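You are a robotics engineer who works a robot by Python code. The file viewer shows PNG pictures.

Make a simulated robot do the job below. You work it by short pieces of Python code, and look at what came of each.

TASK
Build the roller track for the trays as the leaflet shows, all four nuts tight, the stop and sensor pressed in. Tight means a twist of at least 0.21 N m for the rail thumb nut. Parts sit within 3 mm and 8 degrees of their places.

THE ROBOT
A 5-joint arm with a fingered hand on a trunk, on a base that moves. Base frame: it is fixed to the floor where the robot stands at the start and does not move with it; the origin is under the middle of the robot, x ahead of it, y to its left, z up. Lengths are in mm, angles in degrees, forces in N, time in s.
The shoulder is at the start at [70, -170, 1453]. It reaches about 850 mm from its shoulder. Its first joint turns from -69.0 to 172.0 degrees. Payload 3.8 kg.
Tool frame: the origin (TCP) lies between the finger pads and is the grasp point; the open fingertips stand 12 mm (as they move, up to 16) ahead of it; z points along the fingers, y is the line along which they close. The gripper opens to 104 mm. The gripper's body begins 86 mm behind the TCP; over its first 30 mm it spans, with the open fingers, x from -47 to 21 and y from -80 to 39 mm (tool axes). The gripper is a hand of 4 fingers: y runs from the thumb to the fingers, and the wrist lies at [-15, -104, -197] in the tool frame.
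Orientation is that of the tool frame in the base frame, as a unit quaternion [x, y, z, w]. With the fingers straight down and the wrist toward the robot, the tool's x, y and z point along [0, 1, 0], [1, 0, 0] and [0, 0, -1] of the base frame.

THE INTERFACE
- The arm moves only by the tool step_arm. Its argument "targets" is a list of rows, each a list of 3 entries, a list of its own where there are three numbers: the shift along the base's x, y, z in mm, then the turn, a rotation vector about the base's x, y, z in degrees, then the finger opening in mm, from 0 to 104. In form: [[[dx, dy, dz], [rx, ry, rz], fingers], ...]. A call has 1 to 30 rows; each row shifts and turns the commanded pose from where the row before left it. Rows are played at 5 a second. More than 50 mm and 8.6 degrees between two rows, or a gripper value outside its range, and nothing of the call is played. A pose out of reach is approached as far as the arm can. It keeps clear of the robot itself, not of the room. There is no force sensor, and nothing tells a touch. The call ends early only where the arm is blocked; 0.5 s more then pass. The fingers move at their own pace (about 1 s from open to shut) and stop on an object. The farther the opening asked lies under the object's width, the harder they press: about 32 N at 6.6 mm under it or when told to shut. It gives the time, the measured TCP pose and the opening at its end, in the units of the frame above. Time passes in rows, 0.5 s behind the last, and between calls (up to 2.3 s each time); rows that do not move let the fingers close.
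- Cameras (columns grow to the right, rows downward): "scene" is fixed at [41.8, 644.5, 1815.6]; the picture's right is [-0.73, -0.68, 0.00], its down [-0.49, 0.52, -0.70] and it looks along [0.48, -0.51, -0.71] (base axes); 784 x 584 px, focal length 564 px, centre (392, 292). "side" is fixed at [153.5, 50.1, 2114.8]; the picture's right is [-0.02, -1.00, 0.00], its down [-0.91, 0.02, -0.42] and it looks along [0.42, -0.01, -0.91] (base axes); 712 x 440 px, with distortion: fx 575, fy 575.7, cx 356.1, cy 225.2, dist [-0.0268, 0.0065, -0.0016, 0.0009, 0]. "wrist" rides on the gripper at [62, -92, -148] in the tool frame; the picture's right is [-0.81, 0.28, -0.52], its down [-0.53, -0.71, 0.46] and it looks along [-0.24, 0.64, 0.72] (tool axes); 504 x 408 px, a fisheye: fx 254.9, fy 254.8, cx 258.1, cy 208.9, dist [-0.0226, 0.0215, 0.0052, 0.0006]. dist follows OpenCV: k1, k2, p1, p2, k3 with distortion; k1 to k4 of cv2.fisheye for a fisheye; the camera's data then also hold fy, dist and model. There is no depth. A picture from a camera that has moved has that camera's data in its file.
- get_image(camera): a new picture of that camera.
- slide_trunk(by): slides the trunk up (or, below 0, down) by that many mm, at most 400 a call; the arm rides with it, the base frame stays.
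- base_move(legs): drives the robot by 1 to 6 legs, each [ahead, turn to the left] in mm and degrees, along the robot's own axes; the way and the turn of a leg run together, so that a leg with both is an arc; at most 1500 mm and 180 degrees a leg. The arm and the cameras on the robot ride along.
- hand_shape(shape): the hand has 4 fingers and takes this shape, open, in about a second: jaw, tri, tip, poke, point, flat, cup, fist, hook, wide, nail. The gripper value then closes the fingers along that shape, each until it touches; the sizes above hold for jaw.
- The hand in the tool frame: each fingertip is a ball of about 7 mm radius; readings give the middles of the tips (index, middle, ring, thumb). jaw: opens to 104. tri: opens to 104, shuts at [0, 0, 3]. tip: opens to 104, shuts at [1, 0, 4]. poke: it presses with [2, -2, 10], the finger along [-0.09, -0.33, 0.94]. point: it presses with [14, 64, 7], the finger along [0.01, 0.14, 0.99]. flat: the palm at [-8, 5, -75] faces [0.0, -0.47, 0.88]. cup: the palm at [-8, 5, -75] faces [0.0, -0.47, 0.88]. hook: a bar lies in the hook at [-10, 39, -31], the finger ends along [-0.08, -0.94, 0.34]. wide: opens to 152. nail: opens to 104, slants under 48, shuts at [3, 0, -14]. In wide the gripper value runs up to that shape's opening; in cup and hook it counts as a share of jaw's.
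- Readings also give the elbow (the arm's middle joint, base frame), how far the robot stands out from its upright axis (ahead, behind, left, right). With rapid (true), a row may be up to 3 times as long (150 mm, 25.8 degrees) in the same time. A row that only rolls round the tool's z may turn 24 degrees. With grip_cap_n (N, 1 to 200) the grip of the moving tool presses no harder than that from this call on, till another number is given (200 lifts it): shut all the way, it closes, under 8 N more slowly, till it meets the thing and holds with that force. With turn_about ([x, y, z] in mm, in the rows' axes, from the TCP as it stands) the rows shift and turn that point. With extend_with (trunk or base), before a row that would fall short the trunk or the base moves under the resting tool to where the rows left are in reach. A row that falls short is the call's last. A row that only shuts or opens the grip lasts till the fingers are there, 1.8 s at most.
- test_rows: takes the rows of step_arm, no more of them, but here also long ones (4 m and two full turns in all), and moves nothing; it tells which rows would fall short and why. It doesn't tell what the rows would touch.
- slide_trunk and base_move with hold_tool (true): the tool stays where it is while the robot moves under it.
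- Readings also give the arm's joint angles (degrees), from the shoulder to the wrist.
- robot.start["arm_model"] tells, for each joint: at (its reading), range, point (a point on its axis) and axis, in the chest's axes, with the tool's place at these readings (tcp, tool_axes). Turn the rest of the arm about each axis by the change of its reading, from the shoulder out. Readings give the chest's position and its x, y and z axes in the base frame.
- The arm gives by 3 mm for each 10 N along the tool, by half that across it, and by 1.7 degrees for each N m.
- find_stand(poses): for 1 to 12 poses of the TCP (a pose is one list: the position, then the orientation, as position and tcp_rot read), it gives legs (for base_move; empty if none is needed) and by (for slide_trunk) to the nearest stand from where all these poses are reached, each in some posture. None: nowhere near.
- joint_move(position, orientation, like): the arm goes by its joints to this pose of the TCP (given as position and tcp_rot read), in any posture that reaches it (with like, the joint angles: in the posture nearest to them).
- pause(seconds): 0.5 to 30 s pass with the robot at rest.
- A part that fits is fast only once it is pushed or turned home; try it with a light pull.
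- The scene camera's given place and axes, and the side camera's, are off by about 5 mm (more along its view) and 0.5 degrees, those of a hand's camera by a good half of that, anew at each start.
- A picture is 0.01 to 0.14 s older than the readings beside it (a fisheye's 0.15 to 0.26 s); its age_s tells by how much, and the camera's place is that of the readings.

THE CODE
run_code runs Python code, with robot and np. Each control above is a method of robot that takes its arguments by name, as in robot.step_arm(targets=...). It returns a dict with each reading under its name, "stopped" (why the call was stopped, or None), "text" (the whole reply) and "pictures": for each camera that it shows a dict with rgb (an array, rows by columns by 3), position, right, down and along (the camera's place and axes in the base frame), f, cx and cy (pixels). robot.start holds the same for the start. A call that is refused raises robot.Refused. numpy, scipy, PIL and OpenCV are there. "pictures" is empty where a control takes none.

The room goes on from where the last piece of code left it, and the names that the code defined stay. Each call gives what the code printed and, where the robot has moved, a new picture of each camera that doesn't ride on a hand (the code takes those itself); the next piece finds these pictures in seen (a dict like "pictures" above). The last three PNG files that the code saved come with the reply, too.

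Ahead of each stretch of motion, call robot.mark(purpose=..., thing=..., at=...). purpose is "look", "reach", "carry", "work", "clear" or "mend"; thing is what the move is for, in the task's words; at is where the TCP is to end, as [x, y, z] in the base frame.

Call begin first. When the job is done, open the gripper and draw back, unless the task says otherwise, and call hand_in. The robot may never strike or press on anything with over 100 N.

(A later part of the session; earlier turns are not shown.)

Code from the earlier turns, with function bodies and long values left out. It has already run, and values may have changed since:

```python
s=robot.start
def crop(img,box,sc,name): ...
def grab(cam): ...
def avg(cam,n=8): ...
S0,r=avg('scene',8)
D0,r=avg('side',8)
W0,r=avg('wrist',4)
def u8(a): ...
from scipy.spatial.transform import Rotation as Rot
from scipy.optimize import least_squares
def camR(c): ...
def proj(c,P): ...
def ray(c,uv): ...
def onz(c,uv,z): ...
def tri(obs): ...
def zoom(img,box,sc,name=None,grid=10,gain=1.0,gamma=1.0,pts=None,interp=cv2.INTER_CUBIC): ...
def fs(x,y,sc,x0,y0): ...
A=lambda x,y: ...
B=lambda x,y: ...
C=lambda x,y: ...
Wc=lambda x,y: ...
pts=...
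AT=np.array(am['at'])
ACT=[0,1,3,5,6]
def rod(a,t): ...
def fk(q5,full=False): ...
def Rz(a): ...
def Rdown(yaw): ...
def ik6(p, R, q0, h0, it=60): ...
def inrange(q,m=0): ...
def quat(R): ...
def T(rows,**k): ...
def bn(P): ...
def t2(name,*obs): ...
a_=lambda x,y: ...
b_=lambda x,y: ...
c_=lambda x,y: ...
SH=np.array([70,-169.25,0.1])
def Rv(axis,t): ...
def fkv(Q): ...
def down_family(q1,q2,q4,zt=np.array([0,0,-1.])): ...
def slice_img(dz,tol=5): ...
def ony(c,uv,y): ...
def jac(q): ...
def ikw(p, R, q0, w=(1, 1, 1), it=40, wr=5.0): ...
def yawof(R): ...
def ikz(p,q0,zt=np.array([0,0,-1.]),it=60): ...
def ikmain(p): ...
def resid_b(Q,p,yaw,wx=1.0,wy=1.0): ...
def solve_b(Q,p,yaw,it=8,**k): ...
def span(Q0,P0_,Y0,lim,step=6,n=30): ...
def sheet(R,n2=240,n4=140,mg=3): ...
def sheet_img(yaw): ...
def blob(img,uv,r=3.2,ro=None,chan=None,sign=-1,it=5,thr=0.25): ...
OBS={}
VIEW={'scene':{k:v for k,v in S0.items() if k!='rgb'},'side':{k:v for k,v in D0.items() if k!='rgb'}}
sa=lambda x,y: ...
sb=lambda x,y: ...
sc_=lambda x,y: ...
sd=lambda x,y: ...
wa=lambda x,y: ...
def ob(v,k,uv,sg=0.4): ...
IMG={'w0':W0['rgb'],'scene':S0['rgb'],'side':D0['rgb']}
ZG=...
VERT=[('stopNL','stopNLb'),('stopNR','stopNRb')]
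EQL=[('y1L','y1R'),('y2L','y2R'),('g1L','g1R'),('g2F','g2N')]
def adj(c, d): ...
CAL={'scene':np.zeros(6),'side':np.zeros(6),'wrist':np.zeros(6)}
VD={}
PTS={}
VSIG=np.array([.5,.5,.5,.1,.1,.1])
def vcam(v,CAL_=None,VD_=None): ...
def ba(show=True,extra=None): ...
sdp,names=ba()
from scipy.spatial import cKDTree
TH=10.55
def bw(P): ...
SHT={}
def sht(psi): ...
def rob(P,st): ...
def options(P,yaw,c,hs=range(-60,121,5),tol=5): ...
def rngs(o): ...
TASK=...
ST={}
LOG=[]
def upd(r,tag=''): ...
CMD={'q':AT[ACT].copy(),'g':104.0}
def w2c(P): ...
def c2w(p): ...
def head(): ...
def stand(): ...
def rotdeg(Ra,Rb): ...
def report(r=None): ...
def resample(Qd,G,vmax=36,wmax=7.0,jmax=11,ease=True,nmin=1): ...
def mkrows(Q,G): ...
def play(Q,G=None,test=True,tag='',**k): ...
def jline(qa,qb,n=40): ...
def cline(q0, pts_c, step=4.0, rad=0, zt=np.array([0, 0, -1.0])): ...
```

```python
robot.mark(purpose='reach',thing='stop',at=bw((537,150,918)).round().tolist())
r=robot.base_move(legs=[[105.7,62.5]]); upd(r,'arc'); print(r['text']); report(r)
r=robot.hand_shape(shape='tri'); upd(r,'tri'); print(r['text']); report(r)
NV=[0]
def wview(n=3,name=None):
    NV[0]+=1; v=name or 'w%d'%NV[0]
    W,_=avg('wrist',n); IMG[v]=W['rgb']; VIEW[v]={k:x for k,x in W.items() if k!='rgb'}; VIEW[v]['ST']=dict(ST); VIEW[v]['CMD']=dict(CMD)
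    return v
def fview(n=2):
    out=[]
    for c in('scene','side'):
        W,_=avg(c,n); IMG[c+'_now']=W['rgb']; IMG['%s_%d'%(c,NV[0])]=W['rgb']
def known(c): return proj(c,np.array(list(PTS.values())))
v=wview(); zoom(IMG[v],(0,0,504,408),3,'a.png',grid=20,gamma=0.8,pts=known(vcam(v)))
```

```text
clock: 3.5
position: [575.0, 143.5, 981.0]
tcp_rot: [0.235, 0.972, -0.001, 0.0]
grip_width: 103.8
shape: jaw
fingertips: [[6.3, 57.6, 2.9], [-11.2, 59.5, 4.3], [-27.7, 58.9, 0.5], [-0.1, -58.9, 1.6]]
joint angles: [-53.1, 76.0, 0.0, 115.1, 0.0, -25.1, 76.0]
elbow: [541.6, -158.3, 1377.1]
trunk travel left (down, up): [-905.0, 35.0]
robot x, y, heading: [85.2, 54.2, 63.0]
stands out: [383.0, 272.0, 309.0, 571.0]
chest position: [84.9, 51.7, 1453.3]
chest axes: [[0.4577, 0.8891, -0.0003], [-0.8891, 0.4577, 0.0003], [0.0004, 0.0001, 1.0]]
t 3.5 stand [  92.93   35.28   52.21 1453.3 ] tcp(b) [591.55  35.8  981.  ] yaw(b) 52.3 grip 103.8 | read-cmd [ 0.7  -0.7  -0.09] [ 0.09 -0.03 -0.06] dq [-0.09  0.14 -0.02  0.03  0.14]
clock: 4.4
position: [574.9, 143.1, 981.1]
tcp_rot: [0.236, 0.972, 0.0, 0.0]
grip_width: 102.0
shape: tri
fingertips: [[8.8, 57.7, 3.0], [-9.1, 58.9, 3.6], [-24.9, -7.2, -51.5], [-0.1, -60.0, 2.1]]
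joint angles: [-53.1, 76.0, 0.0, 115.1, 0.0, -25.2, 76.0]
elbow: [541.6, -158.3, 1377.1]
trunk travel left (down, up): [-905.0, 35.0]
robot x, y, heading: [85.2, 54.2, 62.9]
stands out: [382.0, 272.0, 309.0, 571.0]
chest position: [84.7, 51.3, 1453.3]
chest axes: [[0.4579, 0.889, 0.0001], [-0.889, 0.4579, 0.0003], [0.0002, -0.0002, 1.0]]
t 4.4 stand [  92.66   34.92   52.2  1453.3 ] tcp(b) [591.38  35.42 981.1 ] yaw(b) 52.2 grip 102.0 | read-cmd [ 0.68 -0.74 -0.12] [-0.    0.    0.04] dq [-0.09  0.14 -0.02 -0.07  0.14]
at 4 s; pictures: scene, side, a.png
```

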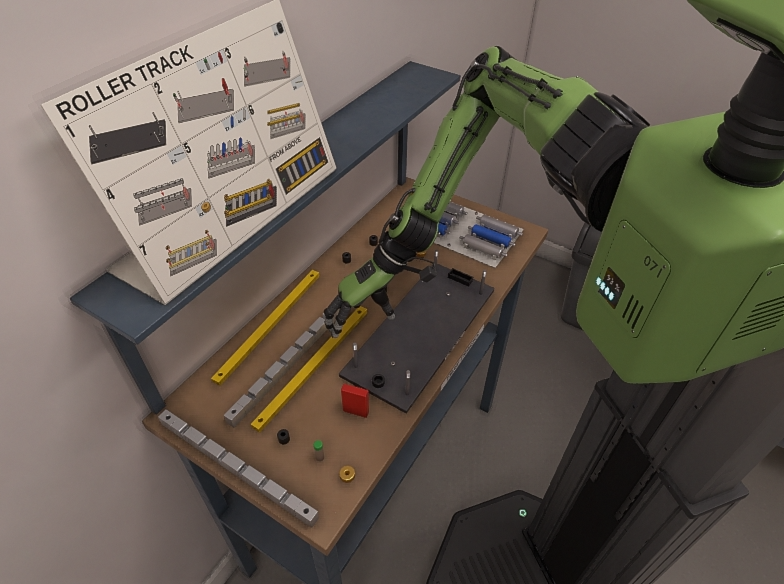

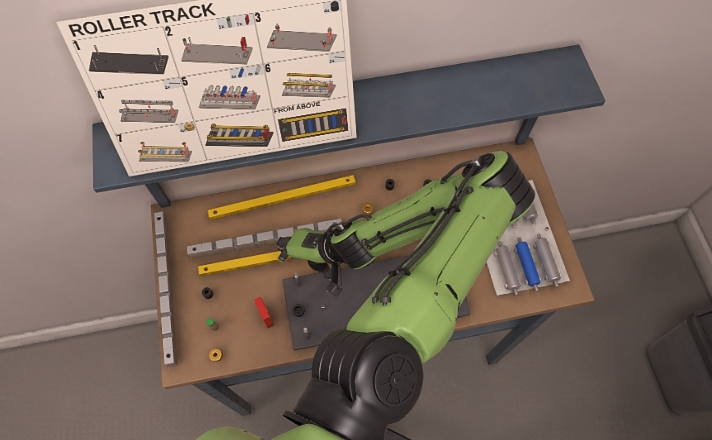

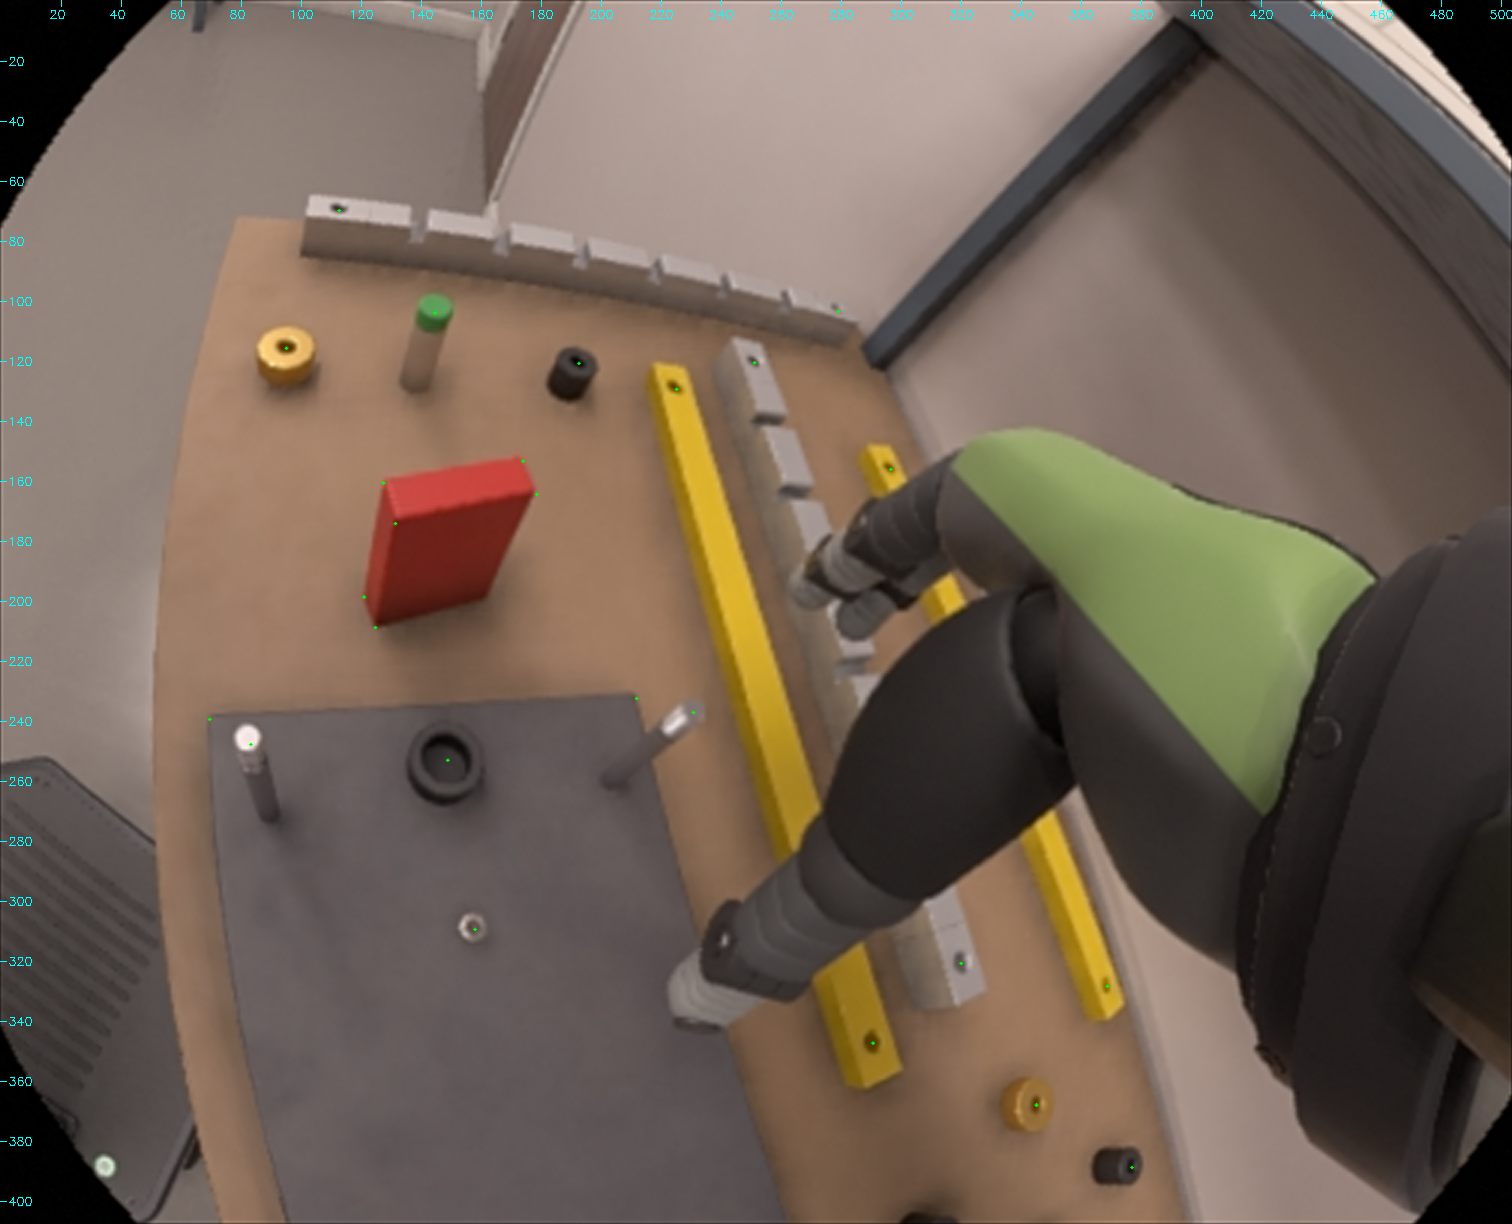

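```python
zoom(IMG['w1'],(60,215,250,325),8,'a.png',gamma=0.65)
zoom(IMG['w1'],(75,55,255,215),8,'b.png',gamma=0.8)
zoom(IMG['w1'],(255,290,395,408),9,'c.png',gamma=0.8)
```

```text
at 4 s; pictures: a.png, b.png, c.png
```

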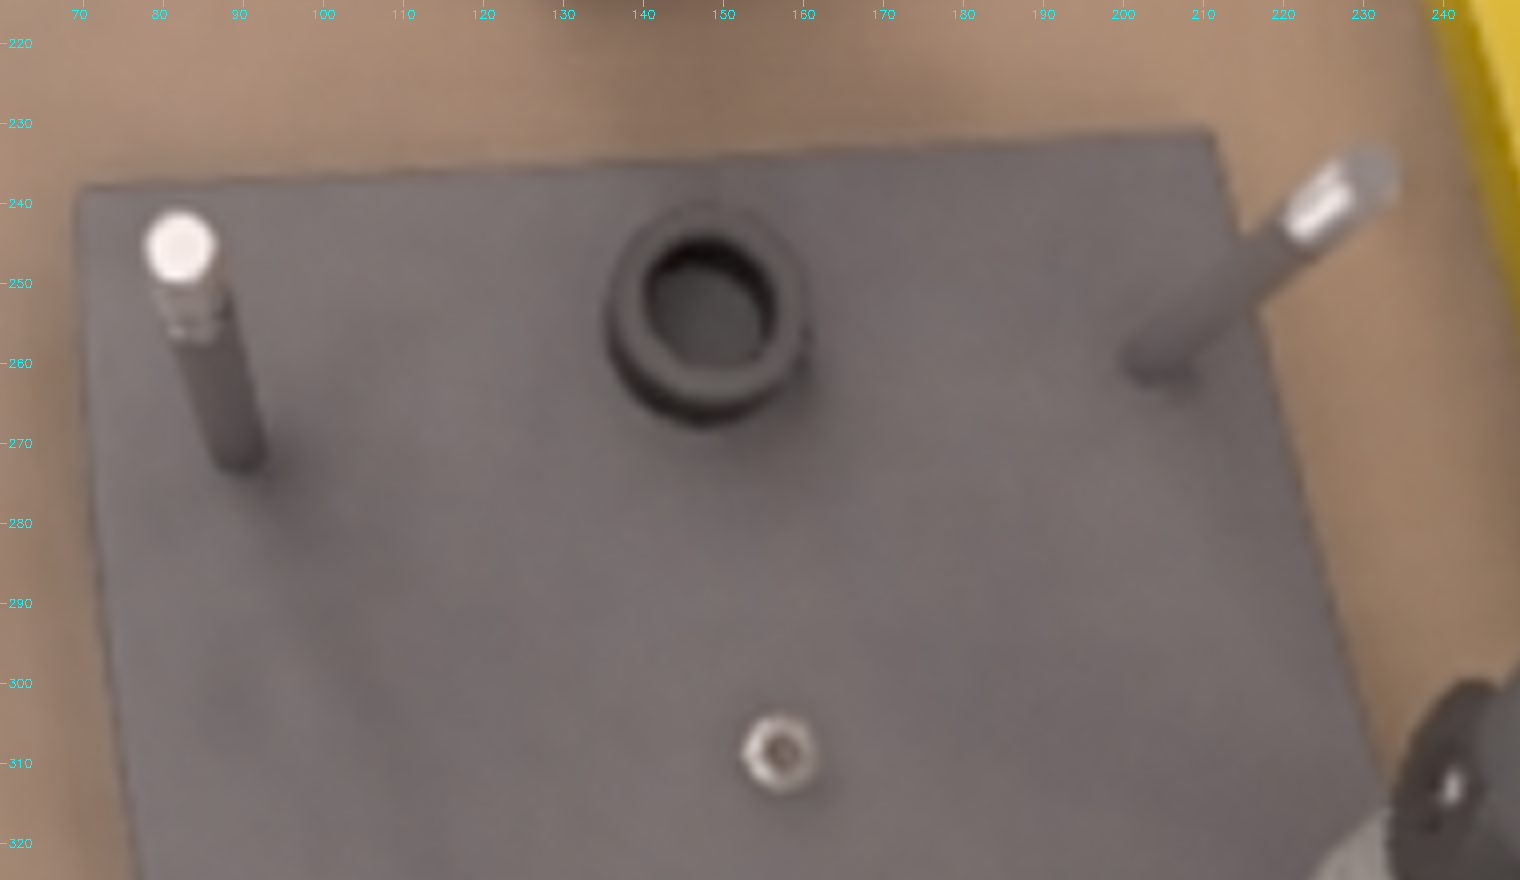

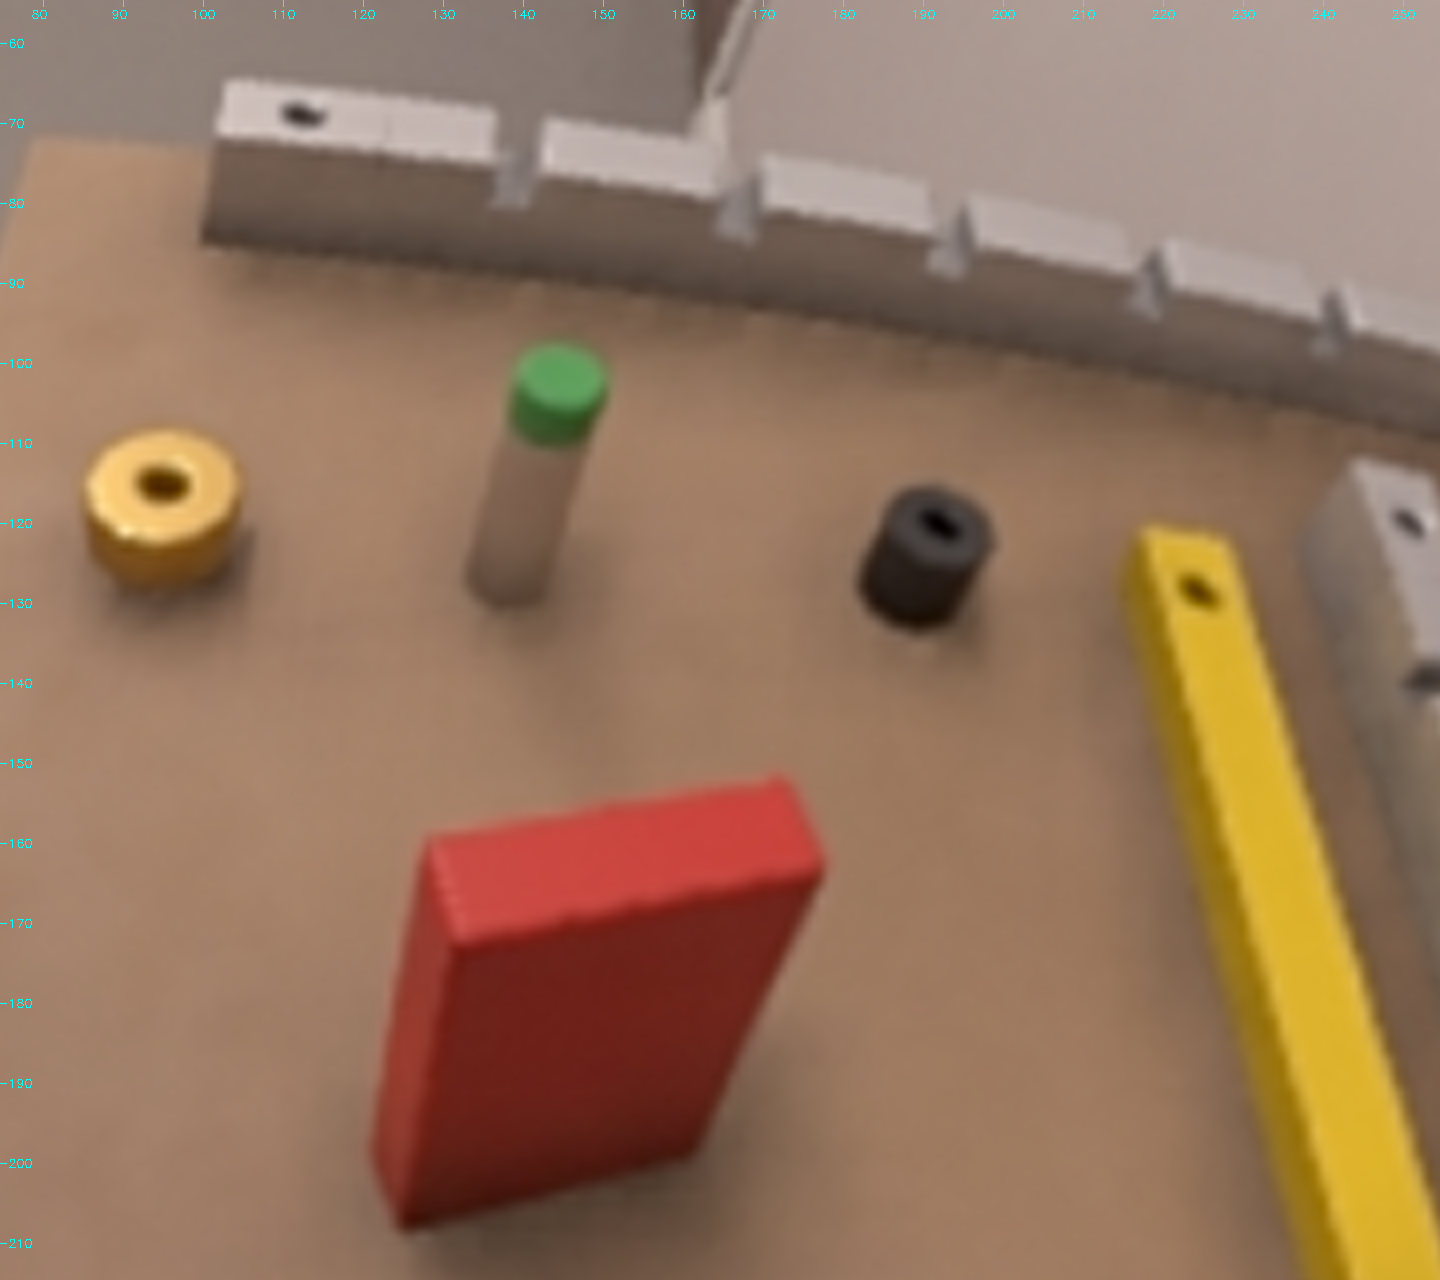

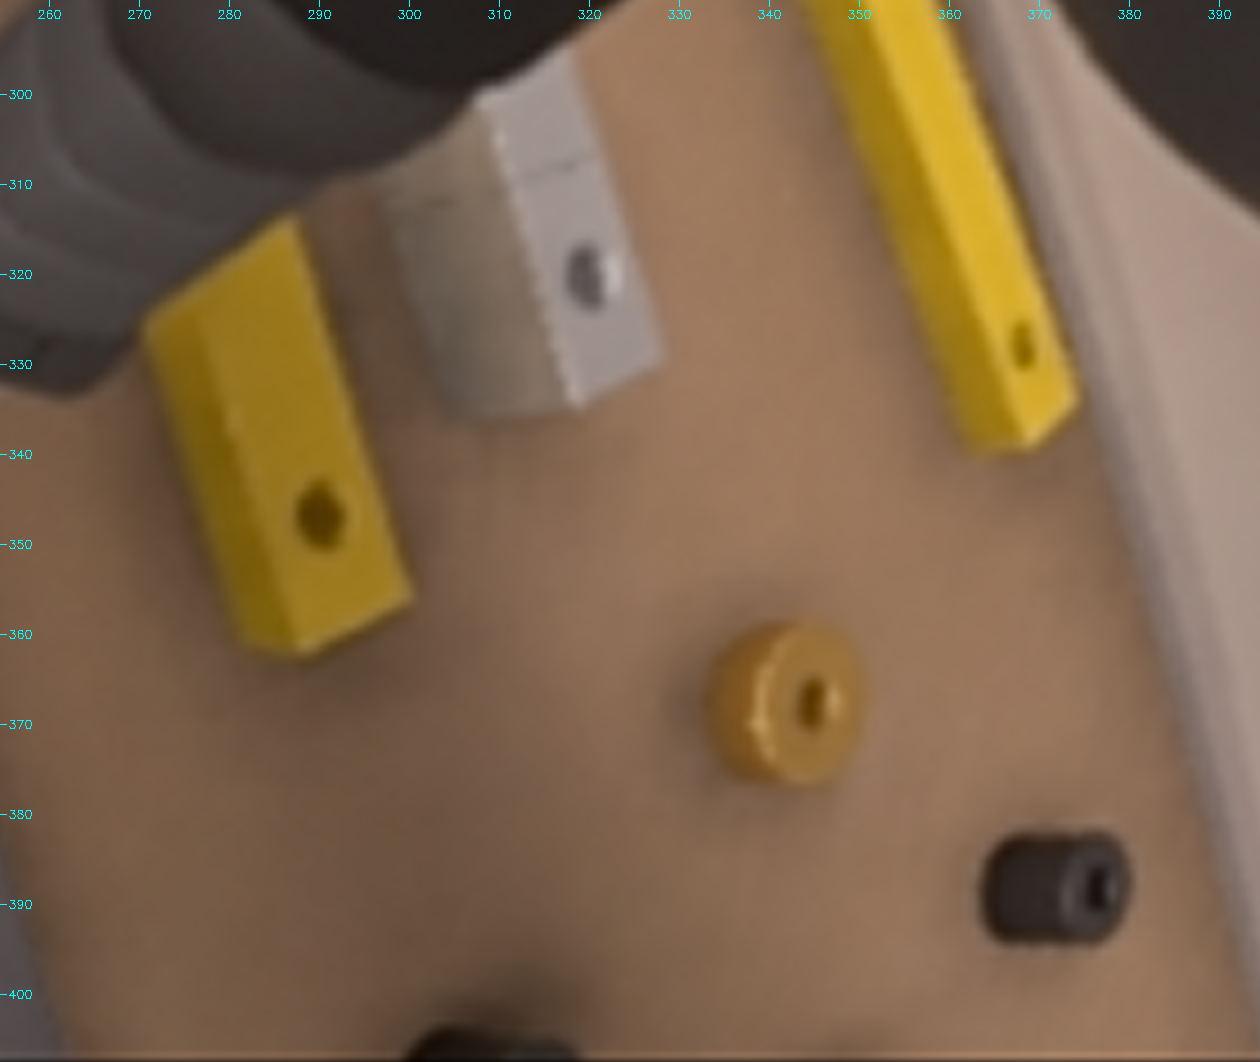

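```python
def obs_z(v,box,sc,d,sg=0.3):
    for k,x in d.items(): ob(v,k,fs(x[0],x[1],sc,box[0],box[1]),x[2] if len(x)>2 else sg)
obs_z('w1',(60,215),8,{'plNL':(76,185),'plFL':(1214,127),'stNL':(180,246,.2),'stFL':(1368,174,.4),'sock':(709,303),'screwL':(781,751)})
obs_z('w1',(75,55),8,{'g2N':(303,115),'n1':(163,484),'sensor':(562,376),'sp1':(939,524),'y1L':(1198,591),'g1L':(1409,521),'stopNL':(425,837),'stopFL':(785,774),'stopFR':(828,869),'stopNR':(463,944),'stopNRb':(403,1235),'stopNLb':(371,1158,.6)})
obs_z('w1',(255,290),9,{'y1R':(321,515),'g1R':(594,277,.5),'y2R':(1023,346),'n2':(817,703,.5),'sp3':(1097,887)})
ob('w1','y2L',blob(IMG['w1'],(296,155.5),3.5)); ob('w1','g2F',(278.7,102.3),.6)
sdp,names=ba()
for k,s_ in zip(names,sdp): print(k,bn(PTS[k]),s_)
print([np.linalg.norm(PTS[a]-PTS[b]) for a,b in EQL])
```

```text
cost 76.08507125935282 n 158
scene [ 0.72 -3.75 -0.13 -0.53  0.35 -0.36] +- [1.91 2.03 3.   0.08 0.11 0.12]
side [-1.06 -0.14 -4.5  -0.23  0.03 -0.21] +- [2.11 2.25 3.   0.1  0.11 0.13]
wrist [-1.65  0.65  1.07 -0.21 -0.13 -0.09] +- [1.36 1.46 2.55 0.11 0.11 0.12]
w0 [-0.07 -0.03 -0.03 -0.05 -0.05 -0.01]
w1 [-0.06  0.08  0.05  0.    0.03 -0.01]
scene rms 0.22 []
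side rms 0.14 []
w0 rms 0.29 []
w1 rms 0.23 []
g1L [721.38 289.53 886.52] [2.4  2.31 3.04]
g1R [721.6  -41.23 886.51] [2.69 1.8  3.04]
g2F [816.19 365.95 886.5 ] [2.68 2.72 3.04]
g2N [485.47 365.68 886.51] [1.69 2.01 3.04]
n1 [471.27 269.01 874.61] [1.67 1.76 3.07]
n2 [ 753.36 -126.81  874.63] [2.97 1.9  3.07]
n3 [ 738.85 -208.2   874.64] [3.04 1.93 3.07]
n4 [ 661.99 -313.2   874.64] [2.94 1.93 3.07]
plFL [614.37 100.48 869.66] [2.18 1.73 3.06]
plFR [ 614.08 -299.11  869.66] [2.85 1.9  3.06]
plNL [450.77 100.47 869.65] [1.67 1.4  3.06]
plNR [ 451.46 -298.67  869.64] [2.27 1.65 3.06]
screwL [532.85  21.   873.5 ] [1.96 1.46 3.08]
screwR [ 532.99 -219.34  873.48] [2.36 1.6  3.08]
sensor [535.3  266.32 907.5 ] [1.82 1.87 2.98]
sock [532.19  75.72 884.54] [1.91 1.53 3.16]
sp1 [614.99 273.09 878.79] [2.07 2.07 3.07]
sp2 [ 674.3  -155.77  878.79] [2.73 1.79 3.07]
sp3 [ 805.91 -194.48  878.79] [3.28 2.05 3.07]
sp4 [ 786.57 -286.    878.79] [3.35 2.13 3.07]
stFL [594.53  65.83 943.32] [2.12 1.63 2.86]
stFR [ 594.25 -264.    943.32] [2.68 1.82 2.86]
stNL [470.57  66.07 943.33] [1.71 1.37 2.86]
stNR [ 471.   -264.59  943.32] [2.29 1.63 2.86]
stopFL [558.06 163.18 933.28] [1.91 1.7  2.86]
stopFR [561.98 148.72 933.27] [1.92 1.68 2.86]
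stopNL [511.24 150.5  933.27] [1.78 1.57 2.86]
stopNLb [511.25 150.48 858.35] [1.78 1.57 3.24]
stopNR [515.34 135.72 933.26] [1.8  1.55 2.86]
stopNRb [515.34 135.72 860.91] [1.8  1.56 3.2 ]
trFL [ 753.52 -371.55  862.54] [3.49 2.24 3.18]
trFR [ 753.58 -548.    862.54] [3.91 2.73 3.18]
trNL [ 482.2  -372.17  862.53] [2.57 1.87 3.18]
trNR [ 483.06 -548.93  862.54] [2.96 2.53 3.18]
trayS1 [ 618.72 -381.89  865.07] [3.   2.04 3.2 ]
trayS2 [ 619.01 -538.24  865.08] [3.33 2.49 3.2 ]
y1L [673.14 270.89 872.9 ] [2.24 2.16 3.09]
y1R [674.1  -59.85 872.88] [2.55 1.7  3.09]
y2L [813.75 234.98 872.91] [2.76 2.4  3.09]
y2R [837.22 -94.93 872.9 ] [3.2  2.04 3.09]
[np.float64(330.73890430407806), np.float64(330.74064998341083), np.float64(330.76611852186284), np.float64(330.71559564872774)]
at 4 s; pictures: none, as the robot has not moved
```

```python
def boxd(P,lo,hi): return np.linalg.norm(np.maximum(0,np.maximum(lo-P,P-hi)),axis=-1)
BOX={'shelf':(np.array([725,-585,1175.]),np.array([900,395,1210.])),'postL':(np.array([850,335,860.]),np.array([890,385,1180.])),'postR':(np.array([850,-575,860.]),np.array([890,-525,1180.])),'wall':(np.array([890,-2000,0.]),np.array([1200,2000,2500.])),'bench':(np.array([428,-585,800.]),np.array([880,392,862.]))}
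for i in range(6): BOX['leaf%d'%i]=(np.array([735+i*15,-100,1205+i*48.]),np.array([880,330,1205+(i+1)*48.]))
def clear(Q,st=None,held=None):
    st=stand() if st is None else np.array(st,float)
    Q=np.atleast_2d(Q); p,R,E,W=fkv(Q); st=np.broadcast_to(st,(len(Q),4))
    Rs=Rv('z',st[:,2]); o=np.c_[st[:,0],st[:,1],st[:,3]]
    tl=lambda x:p+R@np.array(x,float)
    S=[(SH+(E-SH)*t,75 if t<1 else 60) for t in(0,.33,.66,1)]+[(E+(W-E)*t,55) for t in(.25,.5,.75,1)]+[(tl([-15,-60,-140]),48),(tl([62,-92,-148]),30),(tl([-12,-10,-100]),40),(tl([-12,30,-60]),36)]
    best={}
    for X,rad in S:
        Xb=np.einsum('nij,nj->ni',Rs,X)+o
        for k,(lo,hi) in BOX.items():
            d=(boxd(Xb,lo,hi)-rad).min(); kk=k.rstrip('012345'); best[kk]=min(best.get(kk,1e9),d)
    return {k:int(v) for k,v in best.items() if v<90}
def Rb(yaw): return Rdown(yaw+TH)
def solve6(Pb,yaw,q0=None,st=None):
    # bench pose -> joints and chest height
    if st is None: Rc=Rz(head()); pc=np.r_[ST['pc'][:2],0]
    else: Rc=Rz(st[2]+TH); pc=bw((st[0],st[1],0))
    p=Rc.T@(bw(Pb)-pc); R=Rc.T@Rb(yaw)
    if q0 is None:
        Q,pp,tr=sht(yawof(R)); d,i=tr.query(p[:2]); q0=Q[i]
    q,h,ok=ik6(p,R,q0,Pb[2]-fk(q0)[0][2])
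    return q,h,ok and inrange(q,1)
def trunk(by,tag='trunk'):
    r=robot.slide_trunk(by=float(by)); upd(r,tag); report(r); return r
def tcpb(): return bn(c2w(CMD['p']))
STOP=np.array([536.6,149.5,913.]); 
q,H,ok=solve6(STOP,105.4); print(q,H,ok)
Qd=jline(CMD['q'],q); pp,RR,_,_=fkv(Qd); print([bn(c2w(x)).round() for x in pp[::8]])
print(clear(Qd),clear(q,np.r_[stand()[:3],H]))
Q,Gp=resample(Qd,np.linspace(102,45,len(Qd))); print(len(Q))
print(robot.test_rows(targets=mkrows(Q,Gp))['text'])
```

```text
[-52.6  112.41 120.64   0.78  68.92] 1288.3262681012266 True
[array([591.,  36., 981.]), array([ 591.,   67., 1005.]), array([ 585.,   95., 1026.]), array([ 572.,  119., 1046.]), array([ 555.,  138., 1064.])]
{} {'shelf': 85, 'bench': 74}
9
every row is in reach
fingertips at the last pose, as now bent (base frame): [[467.0, 294.0, 1075.0], [483.0, 303.0, 1074.0], [526.0, 250.0, 1130.0], [527.0, 192.0, 1076.0]]
at 4 s; pictures: scene, side
```

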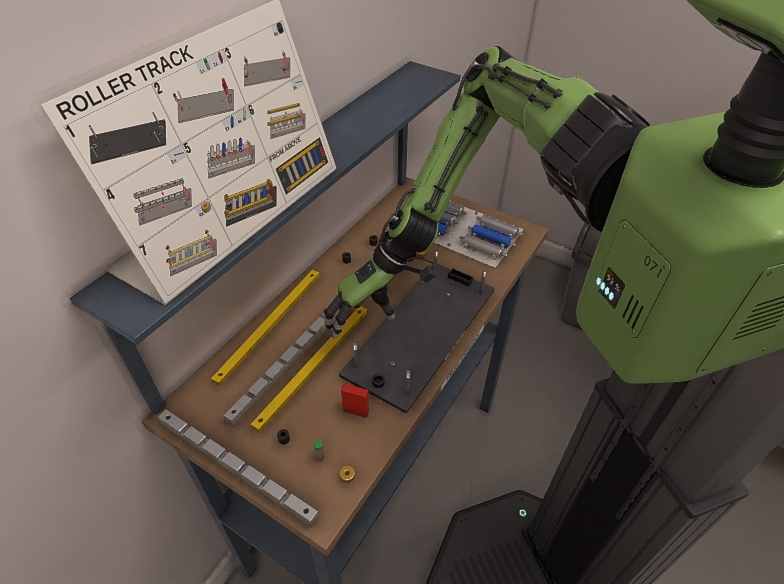

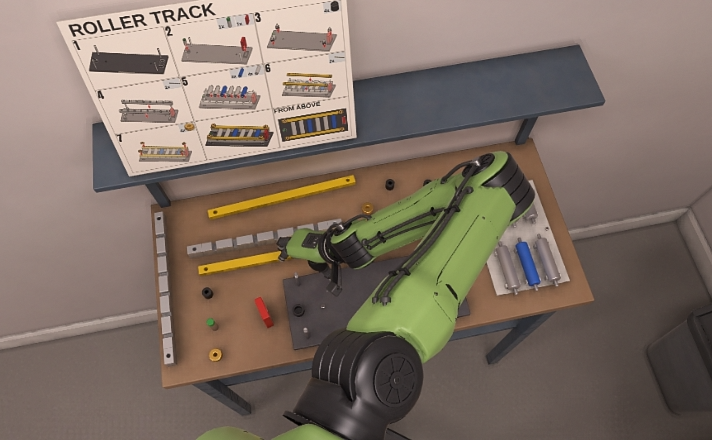

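```python
r=play(Q,Gp,test=False,tag='over stop'); print(r['text'])
v=wview()
r=trunk(H+55-stand()[3]); print(r['text'])
v2=wview()
zoom(IMG[v],(0,0,504,408),3,'a.png',grid=20,gamma=0.8,pts=known(vcam(v)))
zoom(IMG[v2],(0,0,504,408),3,'b.png',grid=20,gamma=0.8,pts=known(vcam(v2)))
```

```text
t 6.7 stand [  92.76   34.91   52.2  1453.  ] tcp(b) [ 535.42  149.49 1078.  ] yaw(b) 105.5 grip 47.1 | read-cmd [-1.17 -0.11  0.41] [ 0.1   0.13 -0.06] dq [ 0.1   0.19  0.26 -0.18  0.18]
clock: 6.7
position: [499.0, 245.0, 1078.0]
tcp_rot: [-0.225, 0.974, -0.001, -0.001]
grip_width: 47.1
shape: tri
fingertips: [[7.6, 28.8, 4.4], [-8.8, 30.3, 4.1], [-25.2, -6.7, -55.2], [0.2, -31.3, 2.9]]
joint angles: [-52.5, 112.6, 0.0, 120.9, 0.0, 0.6, 69.1]
elbow: [600.0, -1.7, 1509.5]
joints allow a turn about the tool's z of: [20.0, 0.0]
trunk travel left (down, up): [-905.0, 35.0]
robot x, y, heading: [85.2, 54.2, 63.0]
stands out: [419.0, 272.0, 309.0, 561.0]
chest position: [84.8, 51.3, 1453.0]
chest axes: [[0.4578, 0.889, 0.0], [-0.889, 0.4578, 0.0003], [0.0003, -0.0002, 1.0]]
t 8.5 stand [  92.46   34.96   52.2  1342.2 ] tcp(b) [536.17 150.78 968.3 ] yaw(b) 105.5 grip 44.0 | read-cmd [-0.23  1.14  1.4 ] [ 0.01  0.   -0.06] dq [ 0.1   0.19  0.16 -0.08  0.18]
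clock: 8.5
position: [499.5, 246.4, 968.3]
tcp_rot: [-0.225, 0.974, 0.0, 0.0]
grip_width: 44.0
shape: tri
fingertips: [[7.6, 28.8, 4.4], [-8.8, 30.3, 4.1], [-25.2, -6.7, -55.2], [-0.5, -30.0, 3.0]]
joint angles: [-52.5, 112.6, 0.0, 120.8, 0.0, 0.7, 69.1]
elbow: [601.7, -2.0, 1401.4]
trunk travel left (down, up): [-796.0, 144.0]
robot x, y, heading: [85.2, 54.2, 63.0]
stands out: [419.0, 272.0, 309.0, 560.0]
chest position: [84.5, 51.3, 1342.2]
chest axes: [[0.4578, 0.889, 0.0001], [-0.889, 0.4578, 0.0001], [0.0, -0.0002, 1.0]]
at 8 s; pictures: scene, side, a.png, b.png
```

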